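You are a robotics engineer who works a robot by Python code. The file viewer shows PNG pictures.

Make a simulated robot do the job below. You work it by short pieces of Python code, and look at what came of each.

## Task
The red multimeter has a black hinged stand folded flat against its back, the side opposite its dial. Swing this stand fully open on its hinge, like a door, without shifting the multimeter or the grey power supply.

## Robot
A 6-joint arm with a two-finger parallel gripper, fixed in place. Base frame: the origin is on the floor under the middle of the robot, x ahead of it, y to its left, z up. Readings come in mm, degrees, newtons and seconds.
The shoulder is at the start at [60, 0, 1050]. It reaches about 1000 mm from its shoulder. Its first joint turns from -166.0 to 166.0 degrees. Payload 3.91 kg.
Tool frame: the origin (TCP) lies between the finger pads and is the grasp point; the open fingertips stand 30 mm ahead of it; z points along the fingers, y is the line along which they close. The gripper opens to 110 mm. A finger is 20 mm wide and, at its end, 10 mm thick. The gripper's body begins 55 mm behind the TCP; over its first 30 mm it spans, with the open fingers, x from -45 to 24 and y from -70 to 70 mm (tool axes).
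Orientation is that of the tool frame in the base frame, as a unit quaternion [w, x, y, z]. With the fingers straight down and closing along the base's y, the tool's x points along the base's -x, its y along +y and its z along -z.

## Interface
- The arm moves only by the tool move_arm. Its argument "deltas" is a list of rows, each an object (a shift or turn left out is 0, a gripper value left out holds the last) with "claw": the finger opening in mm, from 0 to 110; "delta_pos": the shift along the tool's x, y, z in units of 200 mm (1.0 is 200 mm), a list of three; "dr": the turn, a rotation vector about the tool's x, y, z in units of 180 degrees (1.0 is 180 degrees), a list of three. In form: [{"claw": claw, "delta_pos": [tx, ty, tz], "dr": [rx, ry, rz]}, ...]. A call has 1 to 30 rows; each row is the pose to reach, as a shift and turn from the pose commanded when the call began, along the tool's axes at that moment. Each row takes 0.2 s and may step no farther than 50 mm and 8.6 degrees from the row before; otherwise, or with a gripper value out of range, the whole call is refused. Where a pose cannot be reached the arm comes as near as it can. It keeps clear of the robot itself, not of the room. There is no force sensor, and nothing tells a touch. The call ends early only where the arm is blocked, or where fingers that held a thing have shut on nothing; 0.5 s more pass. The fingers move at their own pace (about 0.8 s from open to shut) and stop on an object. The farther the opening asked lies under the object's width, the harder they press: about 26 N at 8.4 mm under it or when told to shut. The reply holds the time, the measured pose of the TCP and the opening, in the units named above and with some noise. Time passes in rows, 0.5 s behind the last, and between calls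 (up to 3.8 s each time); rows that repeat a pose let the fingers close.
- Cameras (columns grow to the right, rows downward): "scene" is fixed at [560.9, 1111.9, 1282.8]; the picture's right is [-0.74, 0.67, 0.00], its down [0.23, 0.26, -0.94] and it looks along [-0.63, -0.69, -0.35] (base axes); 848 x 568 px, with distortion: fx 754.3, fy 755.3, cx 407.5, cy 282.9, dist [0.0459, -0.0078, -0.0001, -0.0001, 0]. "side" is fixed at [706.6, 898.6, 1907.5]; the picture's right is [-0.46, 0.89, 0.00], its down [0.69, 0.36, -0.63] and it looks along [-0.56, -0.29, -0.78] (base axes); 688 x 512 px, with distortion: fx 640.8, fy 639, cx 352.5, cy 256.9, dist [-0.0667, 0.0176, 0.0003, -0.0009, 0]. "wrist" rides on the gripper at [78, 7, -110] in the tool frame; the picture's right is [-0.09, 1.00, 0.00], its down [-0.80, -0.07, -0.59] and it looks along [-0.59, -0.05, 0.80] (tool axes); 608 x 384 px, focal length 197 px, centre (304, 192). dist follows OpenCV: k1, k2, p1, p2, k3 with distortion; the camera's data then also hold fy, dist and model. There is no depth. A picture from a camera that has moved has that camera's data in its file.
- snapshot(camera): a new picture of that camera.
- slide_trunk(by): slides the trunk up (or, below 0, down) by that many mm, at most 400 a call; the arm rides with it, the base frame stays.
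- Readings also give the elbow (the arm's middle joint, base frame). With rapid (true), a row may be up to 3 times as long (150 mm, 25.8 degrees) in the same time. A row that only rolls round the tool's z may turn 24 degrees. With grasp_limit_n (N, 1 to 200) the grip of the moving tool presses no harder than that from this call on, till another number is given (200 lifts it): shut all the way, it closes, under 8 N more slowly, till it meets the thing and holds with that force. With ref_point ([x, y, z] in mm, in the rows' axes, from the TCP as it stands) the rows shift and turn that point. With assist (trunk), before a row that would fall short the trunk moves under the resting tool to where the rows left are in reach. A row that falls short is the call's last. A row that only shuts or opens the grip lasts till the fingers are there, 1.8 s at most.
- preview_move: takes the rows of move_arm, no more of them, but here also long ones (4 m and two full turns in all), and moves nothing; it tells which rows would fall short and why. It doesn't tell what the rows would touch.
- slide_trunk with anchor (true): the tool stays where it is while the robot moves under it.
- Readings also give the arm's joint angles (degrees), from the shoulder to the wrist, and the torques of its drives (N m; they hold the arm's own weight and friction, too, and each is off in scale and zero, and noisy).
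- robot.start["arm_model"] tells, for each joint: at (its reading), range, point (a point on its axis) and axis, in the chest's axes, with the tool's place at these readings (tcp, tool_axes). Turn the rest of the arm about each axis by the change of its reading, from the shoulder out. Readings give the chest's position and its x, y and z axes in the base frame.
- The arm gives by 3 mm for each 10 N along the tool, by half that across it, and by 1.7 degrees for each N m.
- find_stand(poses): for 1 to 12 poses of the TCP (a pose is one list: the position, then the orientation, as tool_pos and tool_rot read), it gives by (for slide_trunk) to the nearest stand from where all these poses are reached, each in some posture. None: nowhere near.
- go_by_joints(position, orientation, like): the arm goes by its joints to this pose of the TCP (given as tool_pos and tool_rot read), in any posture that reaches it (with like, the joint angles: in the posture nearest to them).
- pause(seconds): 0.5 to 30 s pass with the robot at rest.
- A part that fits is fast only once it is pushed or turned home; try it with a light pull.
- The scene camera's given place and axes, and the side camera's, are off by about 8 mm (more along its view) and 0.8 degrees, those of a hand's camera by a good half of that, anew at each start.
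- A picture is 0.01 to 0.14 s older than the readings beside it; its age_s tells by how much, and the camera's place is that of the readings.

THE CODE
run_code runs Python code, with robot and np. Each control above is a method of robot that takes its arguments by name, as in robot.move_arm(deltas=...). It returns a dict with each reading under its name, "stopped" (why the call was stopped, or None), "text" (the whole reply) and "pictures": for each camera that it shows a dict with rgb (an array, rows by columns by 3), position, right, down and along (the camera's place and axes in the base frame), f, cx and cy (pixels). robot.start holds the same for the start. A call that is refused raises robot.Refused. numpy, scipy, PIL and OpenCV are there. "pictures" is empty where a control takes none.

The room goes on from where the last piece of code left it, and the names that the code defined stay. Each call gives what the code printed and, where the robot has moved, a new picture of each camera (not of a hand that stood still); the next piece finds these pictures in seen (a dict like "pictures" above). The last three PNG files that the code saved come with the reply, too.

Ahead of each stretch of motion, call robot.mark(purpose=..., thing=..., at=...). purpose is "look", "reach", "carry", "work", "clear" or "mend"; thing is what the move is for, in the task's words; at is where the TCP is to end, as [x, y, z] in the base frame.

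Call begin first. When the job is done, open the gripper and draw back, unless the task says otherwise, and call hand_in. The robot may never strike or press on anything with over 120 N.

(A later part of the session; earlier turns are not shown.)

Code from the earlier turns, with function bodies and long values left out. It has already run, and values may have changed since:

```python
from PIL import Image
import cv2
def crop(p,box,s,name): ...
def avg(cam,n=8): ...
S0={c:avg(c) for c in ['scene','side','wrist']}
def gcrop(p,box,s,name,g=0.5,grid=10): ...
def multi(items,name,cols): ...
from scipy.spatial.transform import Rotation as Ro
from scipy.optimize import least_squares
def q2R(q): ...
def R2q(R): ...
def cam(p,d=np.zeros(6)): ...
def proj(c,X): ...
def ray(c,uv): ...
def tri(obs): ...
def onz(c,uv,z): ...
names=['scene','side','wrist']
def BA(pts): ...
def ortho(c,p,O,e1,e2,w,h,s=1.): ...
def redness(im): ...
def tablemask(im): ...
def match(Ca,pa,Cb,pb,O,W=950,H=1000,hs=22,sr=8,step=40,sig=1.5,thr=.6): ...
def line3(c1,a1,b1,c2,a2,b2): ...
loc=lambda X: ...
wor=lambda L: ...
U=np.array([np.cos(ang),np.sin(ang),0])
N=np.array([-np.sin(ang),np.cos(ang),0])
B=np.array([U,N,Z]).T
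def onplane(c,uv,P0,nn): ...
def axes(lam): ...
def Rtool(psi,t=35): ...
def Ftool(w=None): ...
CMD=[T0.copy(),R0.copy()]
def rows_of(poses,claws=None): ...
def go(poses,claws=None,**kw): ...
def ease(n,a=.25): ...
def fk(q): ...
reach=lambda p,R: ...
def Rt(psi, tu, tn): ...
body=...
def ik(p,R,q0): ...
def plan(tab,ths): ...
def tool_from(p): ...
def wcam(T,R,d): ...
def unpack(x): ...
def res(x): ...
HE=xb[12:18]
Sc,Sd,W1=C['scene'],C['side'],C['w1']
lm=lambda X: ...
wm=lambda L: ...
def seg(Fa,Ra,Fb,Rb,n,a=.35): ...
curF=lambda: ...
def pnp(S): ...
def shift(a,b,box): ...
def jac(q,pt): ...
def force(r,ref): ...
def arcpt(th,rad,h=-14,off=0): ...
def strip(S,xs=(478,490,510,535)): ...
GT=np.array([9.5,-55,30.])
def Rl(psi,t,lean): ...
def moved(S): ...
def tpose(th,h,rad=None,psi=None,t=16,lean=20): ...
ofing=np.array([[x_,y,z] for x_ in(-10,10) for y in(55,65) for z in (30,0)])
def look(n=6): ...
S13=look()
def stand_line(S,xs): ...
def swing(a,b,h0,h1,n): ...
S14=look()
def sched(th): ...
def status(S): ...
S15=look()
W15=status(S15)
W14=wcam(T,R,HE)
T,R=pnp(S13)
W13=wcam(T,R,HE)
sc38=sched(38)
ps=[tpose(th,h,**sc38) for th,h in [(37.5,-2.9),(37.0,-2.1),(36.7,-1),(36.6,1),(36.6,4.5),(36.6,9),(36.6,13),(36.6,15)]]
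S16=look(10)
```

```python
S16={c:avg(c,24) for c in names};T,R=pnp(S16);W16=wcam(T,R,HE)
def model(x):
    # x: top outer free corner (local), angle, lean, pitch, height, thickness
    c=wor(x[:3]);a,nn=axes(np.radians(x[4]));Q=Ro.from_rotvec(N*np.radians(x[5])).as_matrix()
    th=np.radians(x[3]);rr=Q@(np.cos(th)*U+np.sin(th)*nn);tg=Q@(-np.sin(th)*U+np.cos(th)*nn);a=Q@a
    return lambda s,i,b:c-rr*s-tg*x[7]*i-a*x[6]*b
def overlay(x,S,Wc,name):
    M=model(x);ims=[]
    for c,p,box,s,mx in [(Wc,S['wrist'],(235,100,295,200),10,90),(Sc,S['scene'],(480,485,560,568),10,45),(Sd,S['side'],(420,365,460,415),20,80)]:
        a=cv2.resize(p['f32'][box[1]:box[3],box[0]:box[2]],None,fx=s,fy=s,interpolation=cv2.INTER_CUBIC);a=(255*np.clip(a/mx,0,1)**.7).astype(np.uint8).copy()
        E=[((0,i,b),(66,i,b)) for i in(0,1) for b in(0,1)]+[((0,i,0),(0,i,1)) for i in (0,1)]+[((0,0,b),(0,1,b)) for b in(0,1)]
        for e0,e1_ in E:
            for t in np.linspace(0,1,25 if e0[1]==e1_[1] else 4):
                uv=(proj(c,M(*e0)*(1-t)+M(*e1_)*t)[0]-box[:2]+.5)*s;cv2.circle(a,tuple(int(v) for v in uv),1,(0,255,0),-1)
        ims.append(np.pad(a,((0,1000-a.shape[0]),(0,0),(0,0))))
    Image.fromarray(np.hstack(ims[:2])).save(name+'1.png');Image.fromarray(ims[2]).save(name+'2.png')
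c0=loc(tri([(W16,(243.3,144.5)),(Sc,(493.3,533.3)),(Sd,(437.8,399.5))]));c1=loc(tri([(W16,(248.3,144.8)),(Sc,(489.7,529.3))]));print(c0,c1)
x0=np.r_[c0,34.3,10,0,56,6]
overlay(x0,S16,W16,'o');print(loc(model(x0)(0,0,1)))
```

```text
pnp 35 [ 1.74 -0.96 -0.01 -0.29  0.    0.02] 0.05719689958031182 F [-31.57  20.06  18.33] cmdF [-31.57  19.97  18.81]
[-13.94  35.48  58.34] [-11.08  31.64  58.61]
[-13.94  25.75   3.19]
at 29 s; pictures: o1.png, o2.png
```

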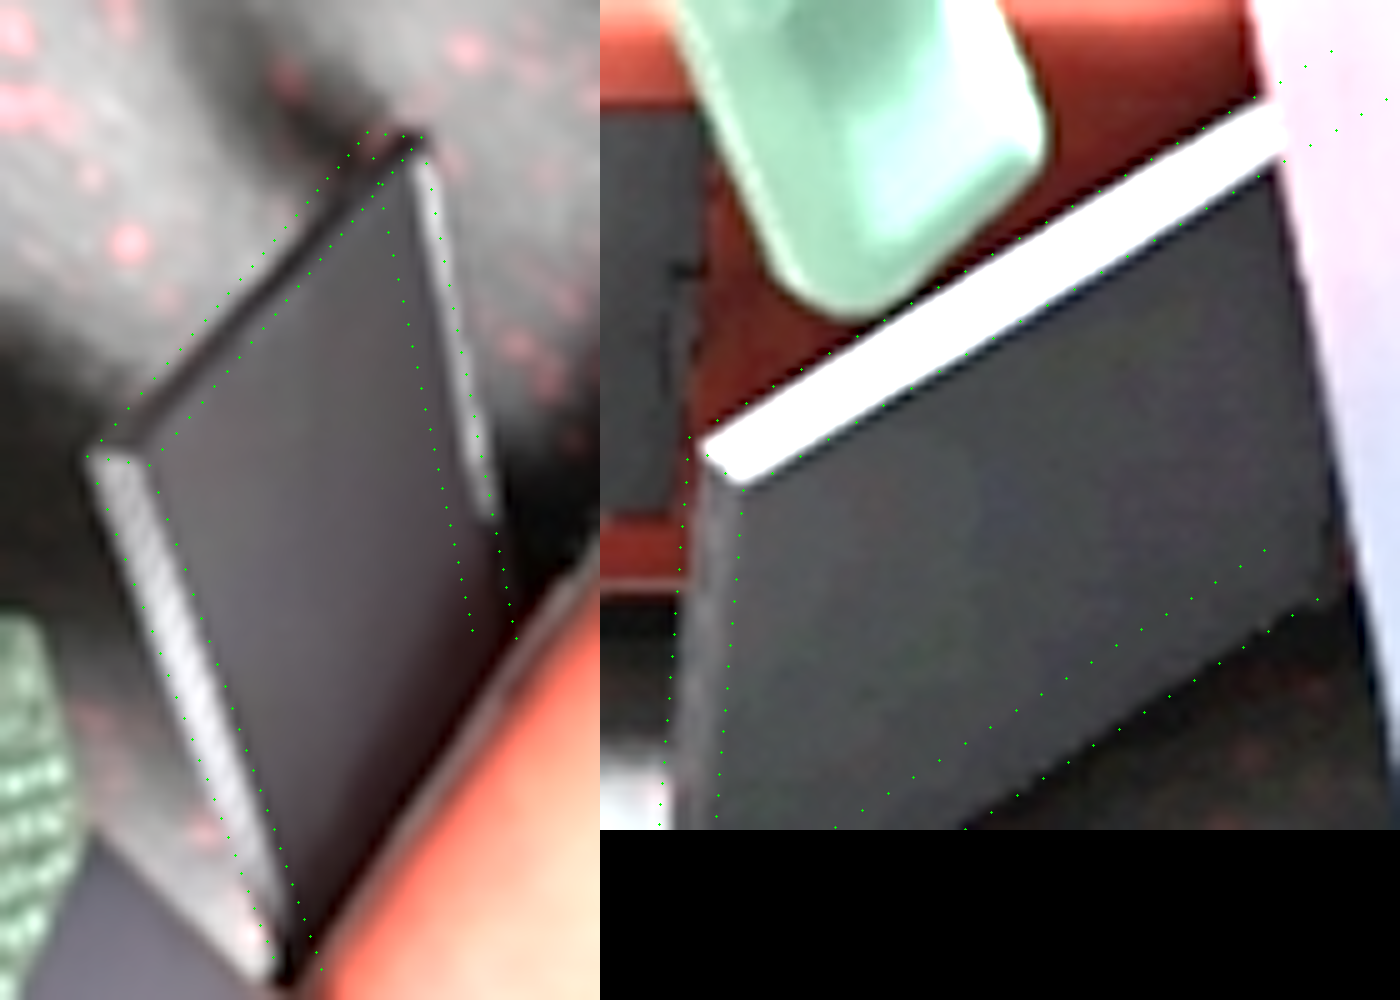

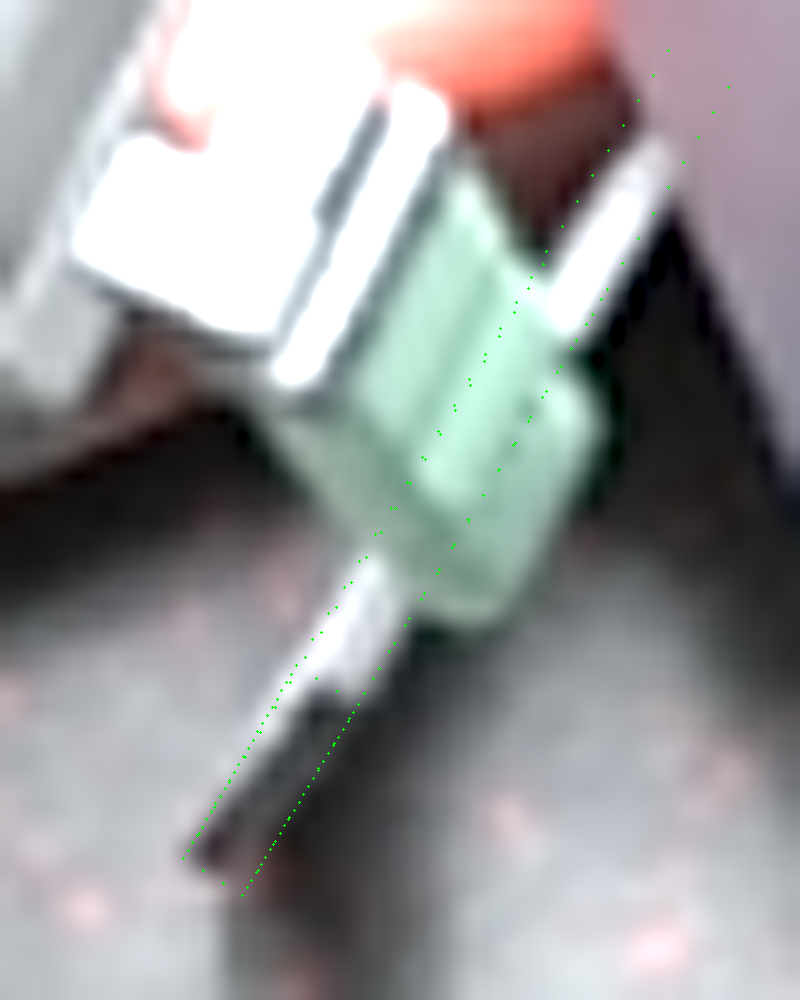

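```python
from scipy.ndimage import map_coordinates,gaussian_filter1d
def edgepts(M,c,p,e0,e1_,ts,sign=0,win=1.6,gam=1.0):
    g=p['f32'][...,1:].mean(2)**gam;out=[]
    a,b=M(*e0),M(*e1_)
    for t in ts:
        uv=proj(c,[a+(b-a)*(t+d) for d in np.linspace(-.04,.04,9)]);d=uv[-1]-uv[0];d/=np.linalg.norm(d);nn=np.array([-d[1],d[0]])
        if nn[0]<0: nn=-nn
        o=np.arange(-4,4.01,.1);P=uv[:,None]+o[None,:,None]*nn
        pr=map_coordinates(g,[P[...,1],P[...,0]],order=3,mode='nearest').mean(0);gr=gaussian_filter1d(pr,3,order=1)*sign
        gr[abs(o)>win]=-1e9;out.append(uv[4]+o[gr.argmax()]*nn)
    return np.array(out)
def fit(S,Wc,x,spec=None):
  for it in range(3):
    M=model(x);L=np.linspace
    sp=spec or [('w',(0,0,0),(66,0,0),L(.08,.35,4),1),('w',(0,1,0),(66,1,0),L(.08,.6,6),-1),('w',(0,0,0),(0,0,1),L(.2,.6,5),-1),
      ('s',(0,0,0),(66,0,0),L(.08,.7,7),-1),('s',(0,1,0),(66,1,0),L(.08,.7,7),1),('s',(0,0,1),(66,0,1),L(.5,.85,6),-1),('s',(0,1,0),(0,1,1),[.6,.66],-1),('s',(0,0,0),(0,0,1),L(.15,.6,4),-1)]
    ob=[]
    for k,a,b,ts,sg in sp:
        c,p=(Wc,S['wrist']) if k=='w' else (Sc,S['scene'])
        ob.append((c,a,b,edgepts(M,c,p,a,b,ts,sg)))
    def rs(x):
        M=model(x);r_=[]
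        for c,a,b,P in ob:
            nn=np.cross(M(*a)-c['t'],M(*b)-c['t']);nn/=np.linalg.norm(nn);r_.append([ray(c,q)@nn*c['K'][0,0] for q in P])
        r_.append(proj(Wc,M(0,.5,1))[0]-CB[0]);r_.append((proj(Sd,M(0,.5,1))[0]-CB[1])*.7);r_.append([x[5]/3])
        return r_
    s=least_squares(lambda x:np.concatenate(rs(x)),x,loss='soft_l1',f_scale=.4);x=s.x
  print(x,'bottom outer corner',loc(model(x)(0,0,1)),[np.round(np.mean(a),2) for a in rs(x)]);return x
CB=[(275,112.7),(429.8,408.3)]
x16=fit(S16,W16,np.r_[c0,34.3,11.5,0,57.5,5]);overlay(x16,S16,W16,'o')
```

```text
[-13.53  35.01  58.67  34.08  10.95  -0.19  57.84   4.23] bottom outer corner [-13.34  24.02   1.89] [np.float64(0.37), np.float64(-0.15), np.float64(0.17), np.float64(-0.05), np.float64(0.1), np.float64(0.03), np.float64(0.23), np.float64(0.1), np.float64(0.11), np.float64(-0.03), np.float64(-0.06)]
at 29 s; pictures: o1.png, o2.png
```

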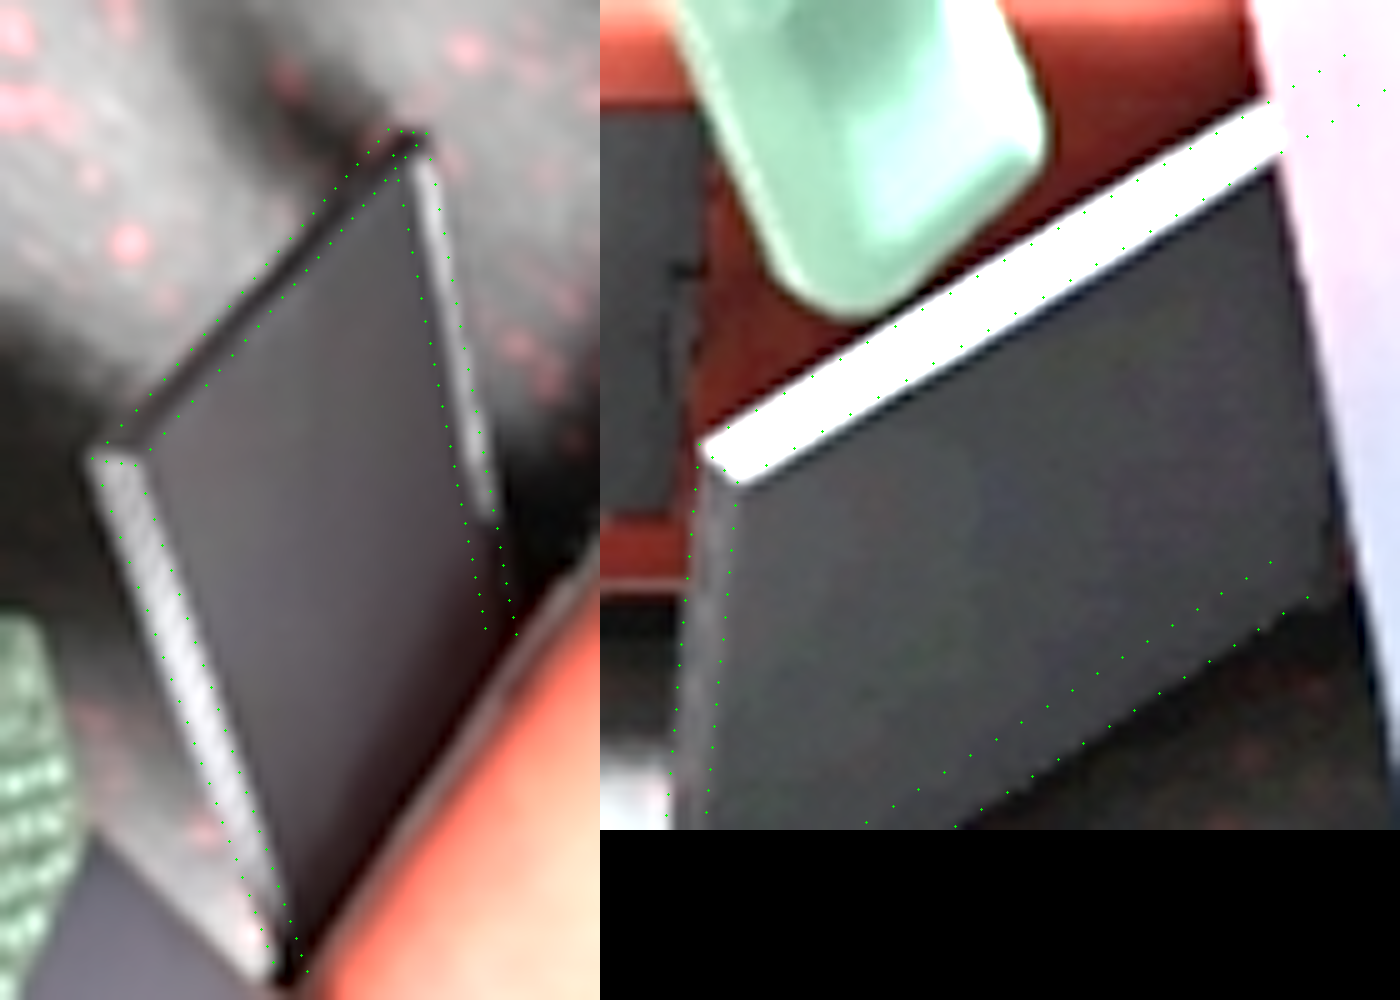

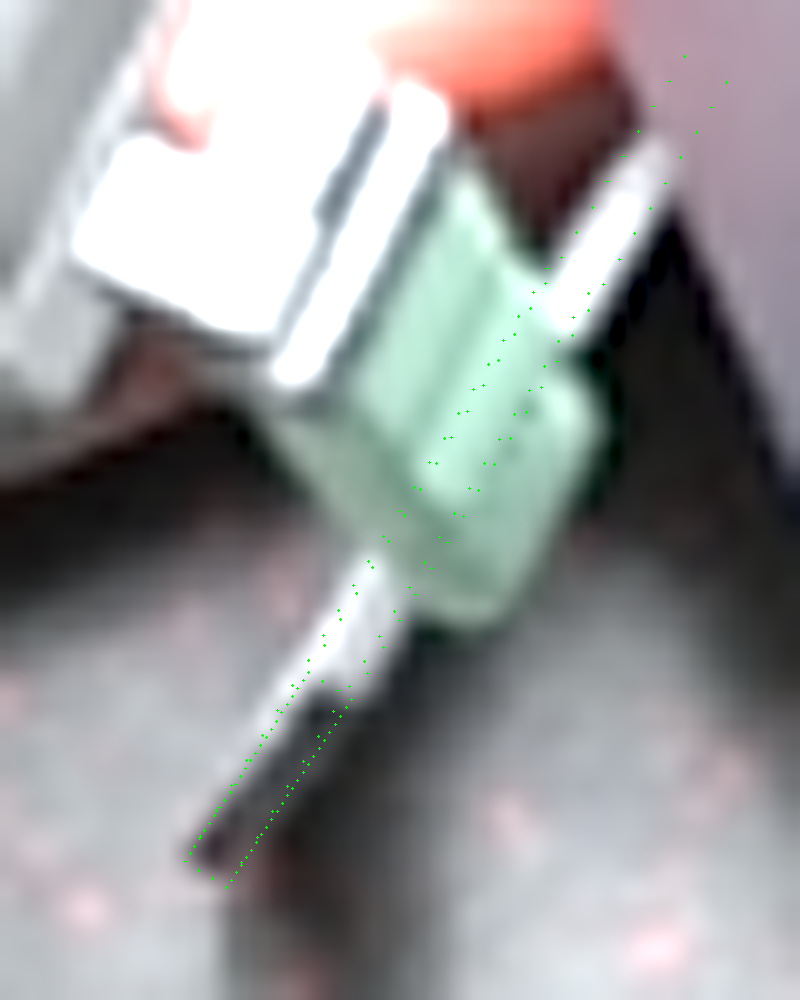

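```python
Pa=CMD[0].copy();Ra=CMD[1].copy();Pb=Pa+B@np.array([85,-70,110]);Pc=Pa+B@np.array([20,-5,70])
ps=[((1-s)**2*Pa+2*s*(1-s)*Pc+s*s*Pb,Ra) for s in ease(9,.35)]
print([round(reach(*p)) for p in ps])
robot.mark(purpose='clear',thing="the multimeter's black hinged stand",at=list(map(float,Pb)))
r=go(ps)
S17=look(10);print(stand_line(S17,range(500,544,2)))
print('meter plug px',shift(S0['scene'],S17['scene'],(468,434,490,448)),'side',shift(S0['side'],S17['side'],(407,344,436,360)));moved(S17)
```

```text
[733, 732, 728, 719, 707, 691, 676, 665, 662]
clock: 31.7
tool_pos: [212.0, 638.5, 1063.3]
tool_rot: [-0.113, 0.981, -0.048, -0.151]
opening: 110.2
joint angles: [-75.9, 46.4, 0.0, 52.4, 20.5, 72.4, -103.3]
joint torques: [-1.14, -24.9, -0.3, -9.96, -0.54, -0.23, 0.12]
elbow: [123.3, 266.0, 1382.4]
joints allow a turn about the tool's z of: [270.0, -70.0]
trunk travel left (down, up): [-465.0, 75.0]
chest position: [-0.5, 1.8, 1049.6]
chest axes: [[1.0, 0.0, -0.0001], [0.0, 1.0, -0.0022], [0.0001, 0.0022, 1.0]]
err [-0.89 -2.34 -1.03] [ 0.13  0.23 -0.21]
(np.float64(34.54114362251326), array([ 0.69, 43.52]), 22)
meter plug px [0.41 0.77] side [0.65 0.74]
px shift: meter top 0.64 meter end [-0.43 -0.09] psu [0.74 0.12] [ 0.25 -0.05]
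at 32 s; pictures: scene, wrist, side, a.png, b.png, c.png
```

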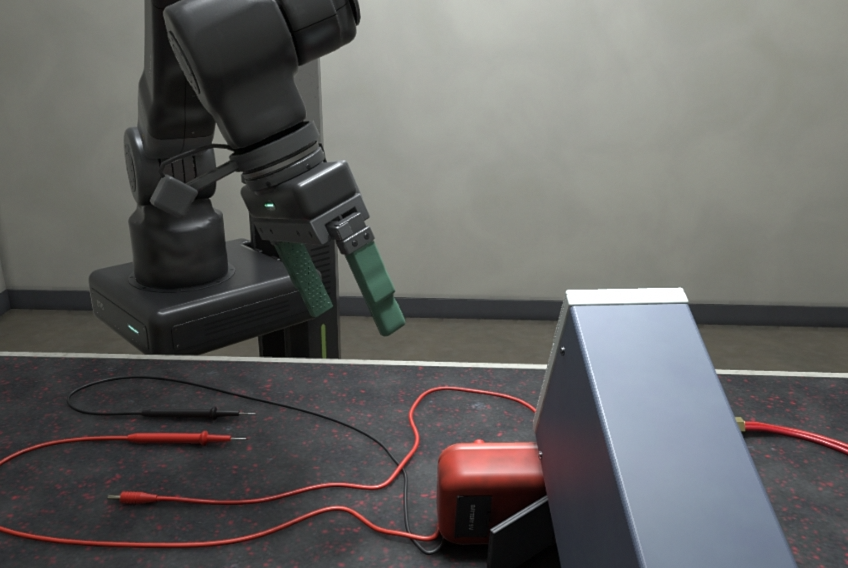

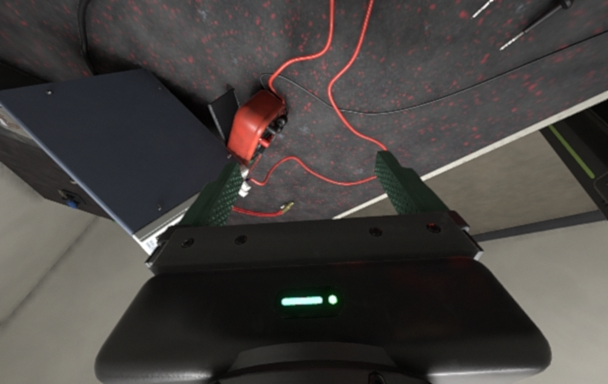

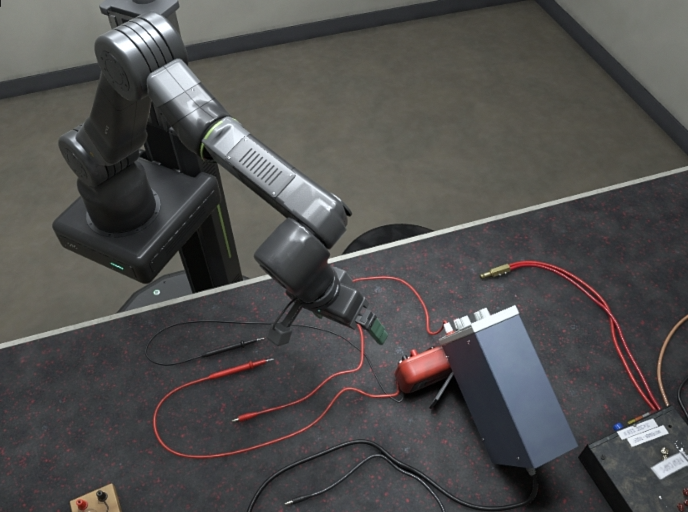

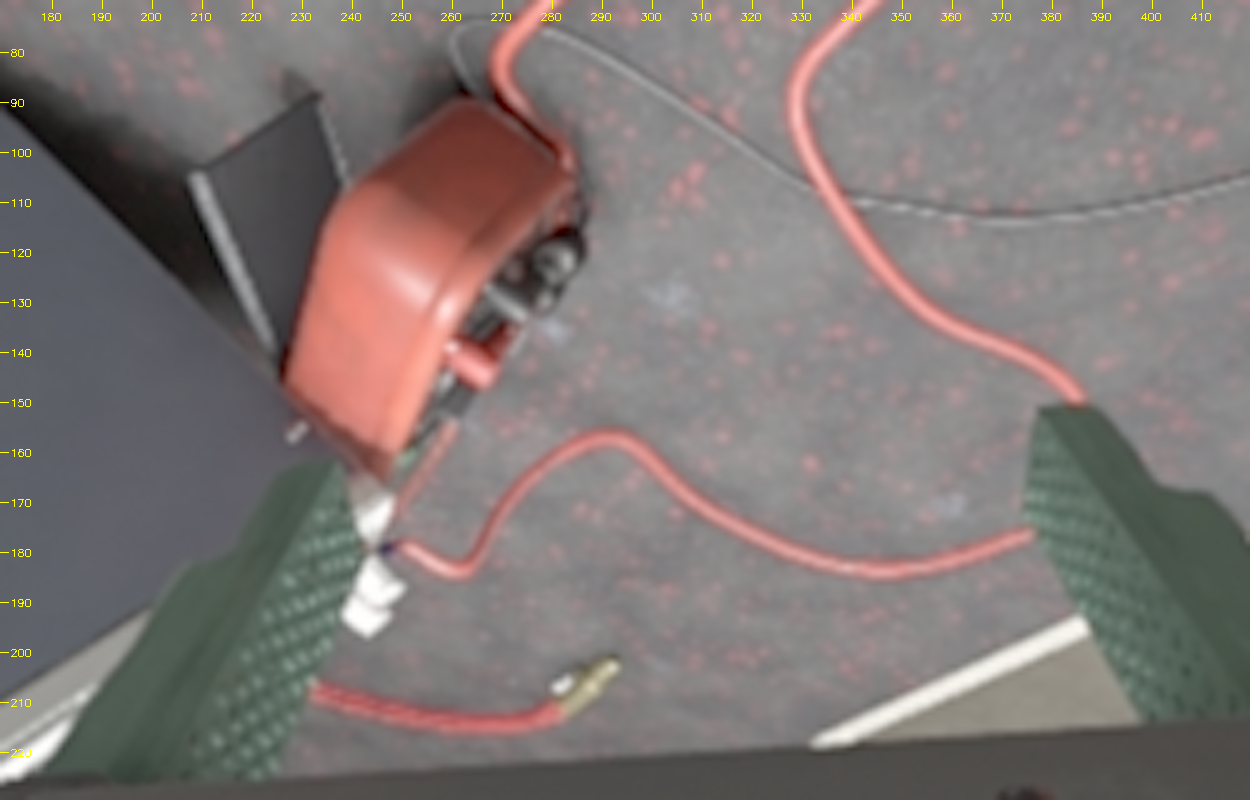

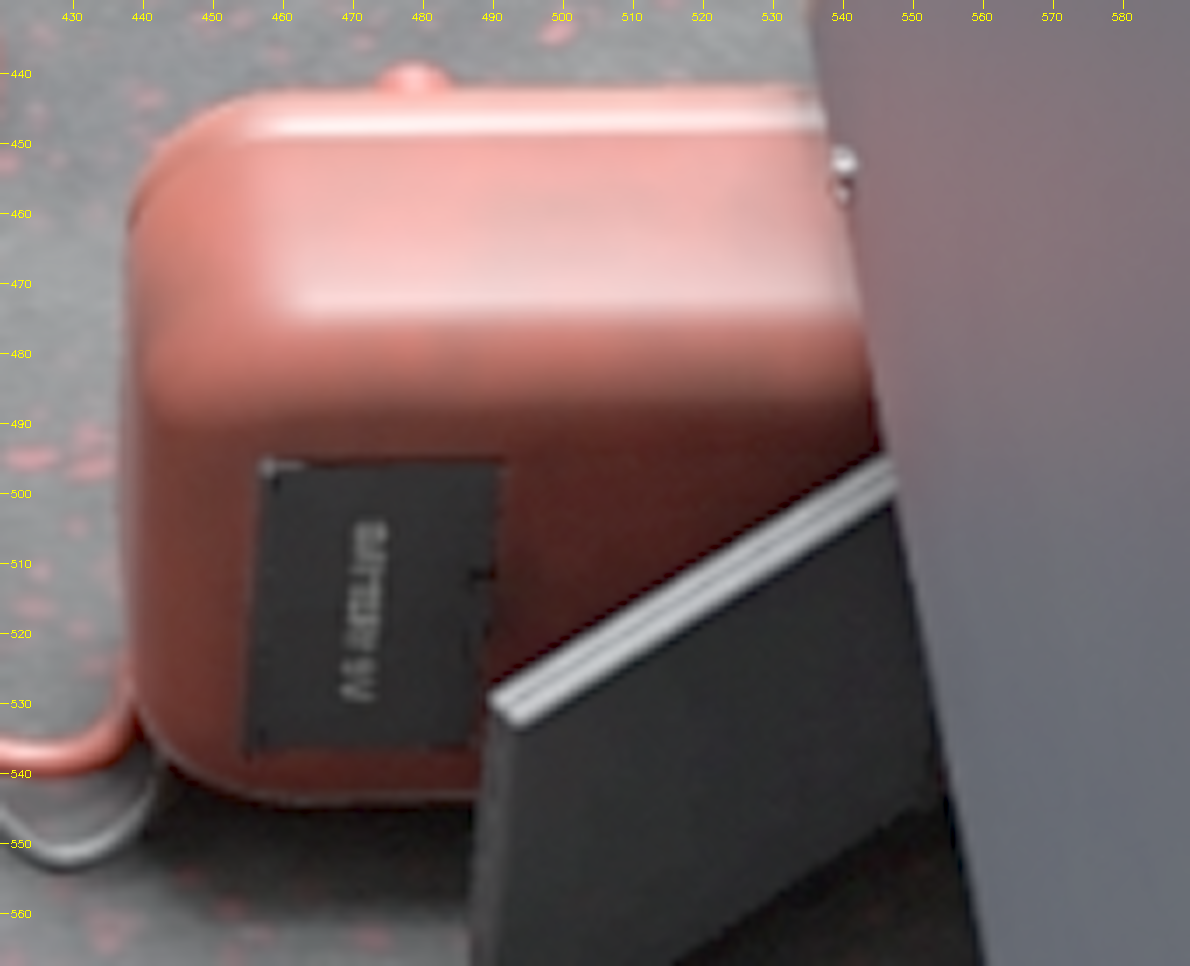

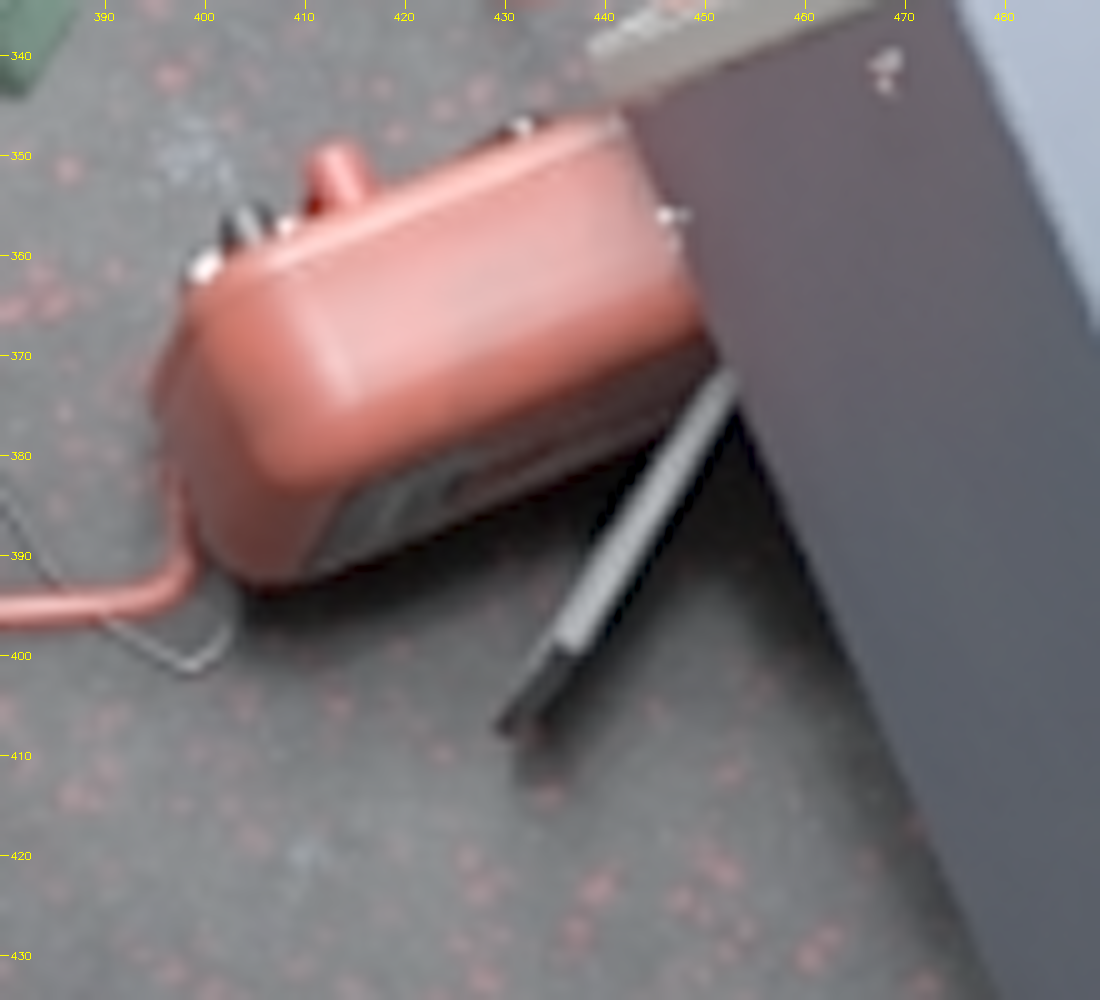

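Request:
hand_in()

```text
Handed in.
```

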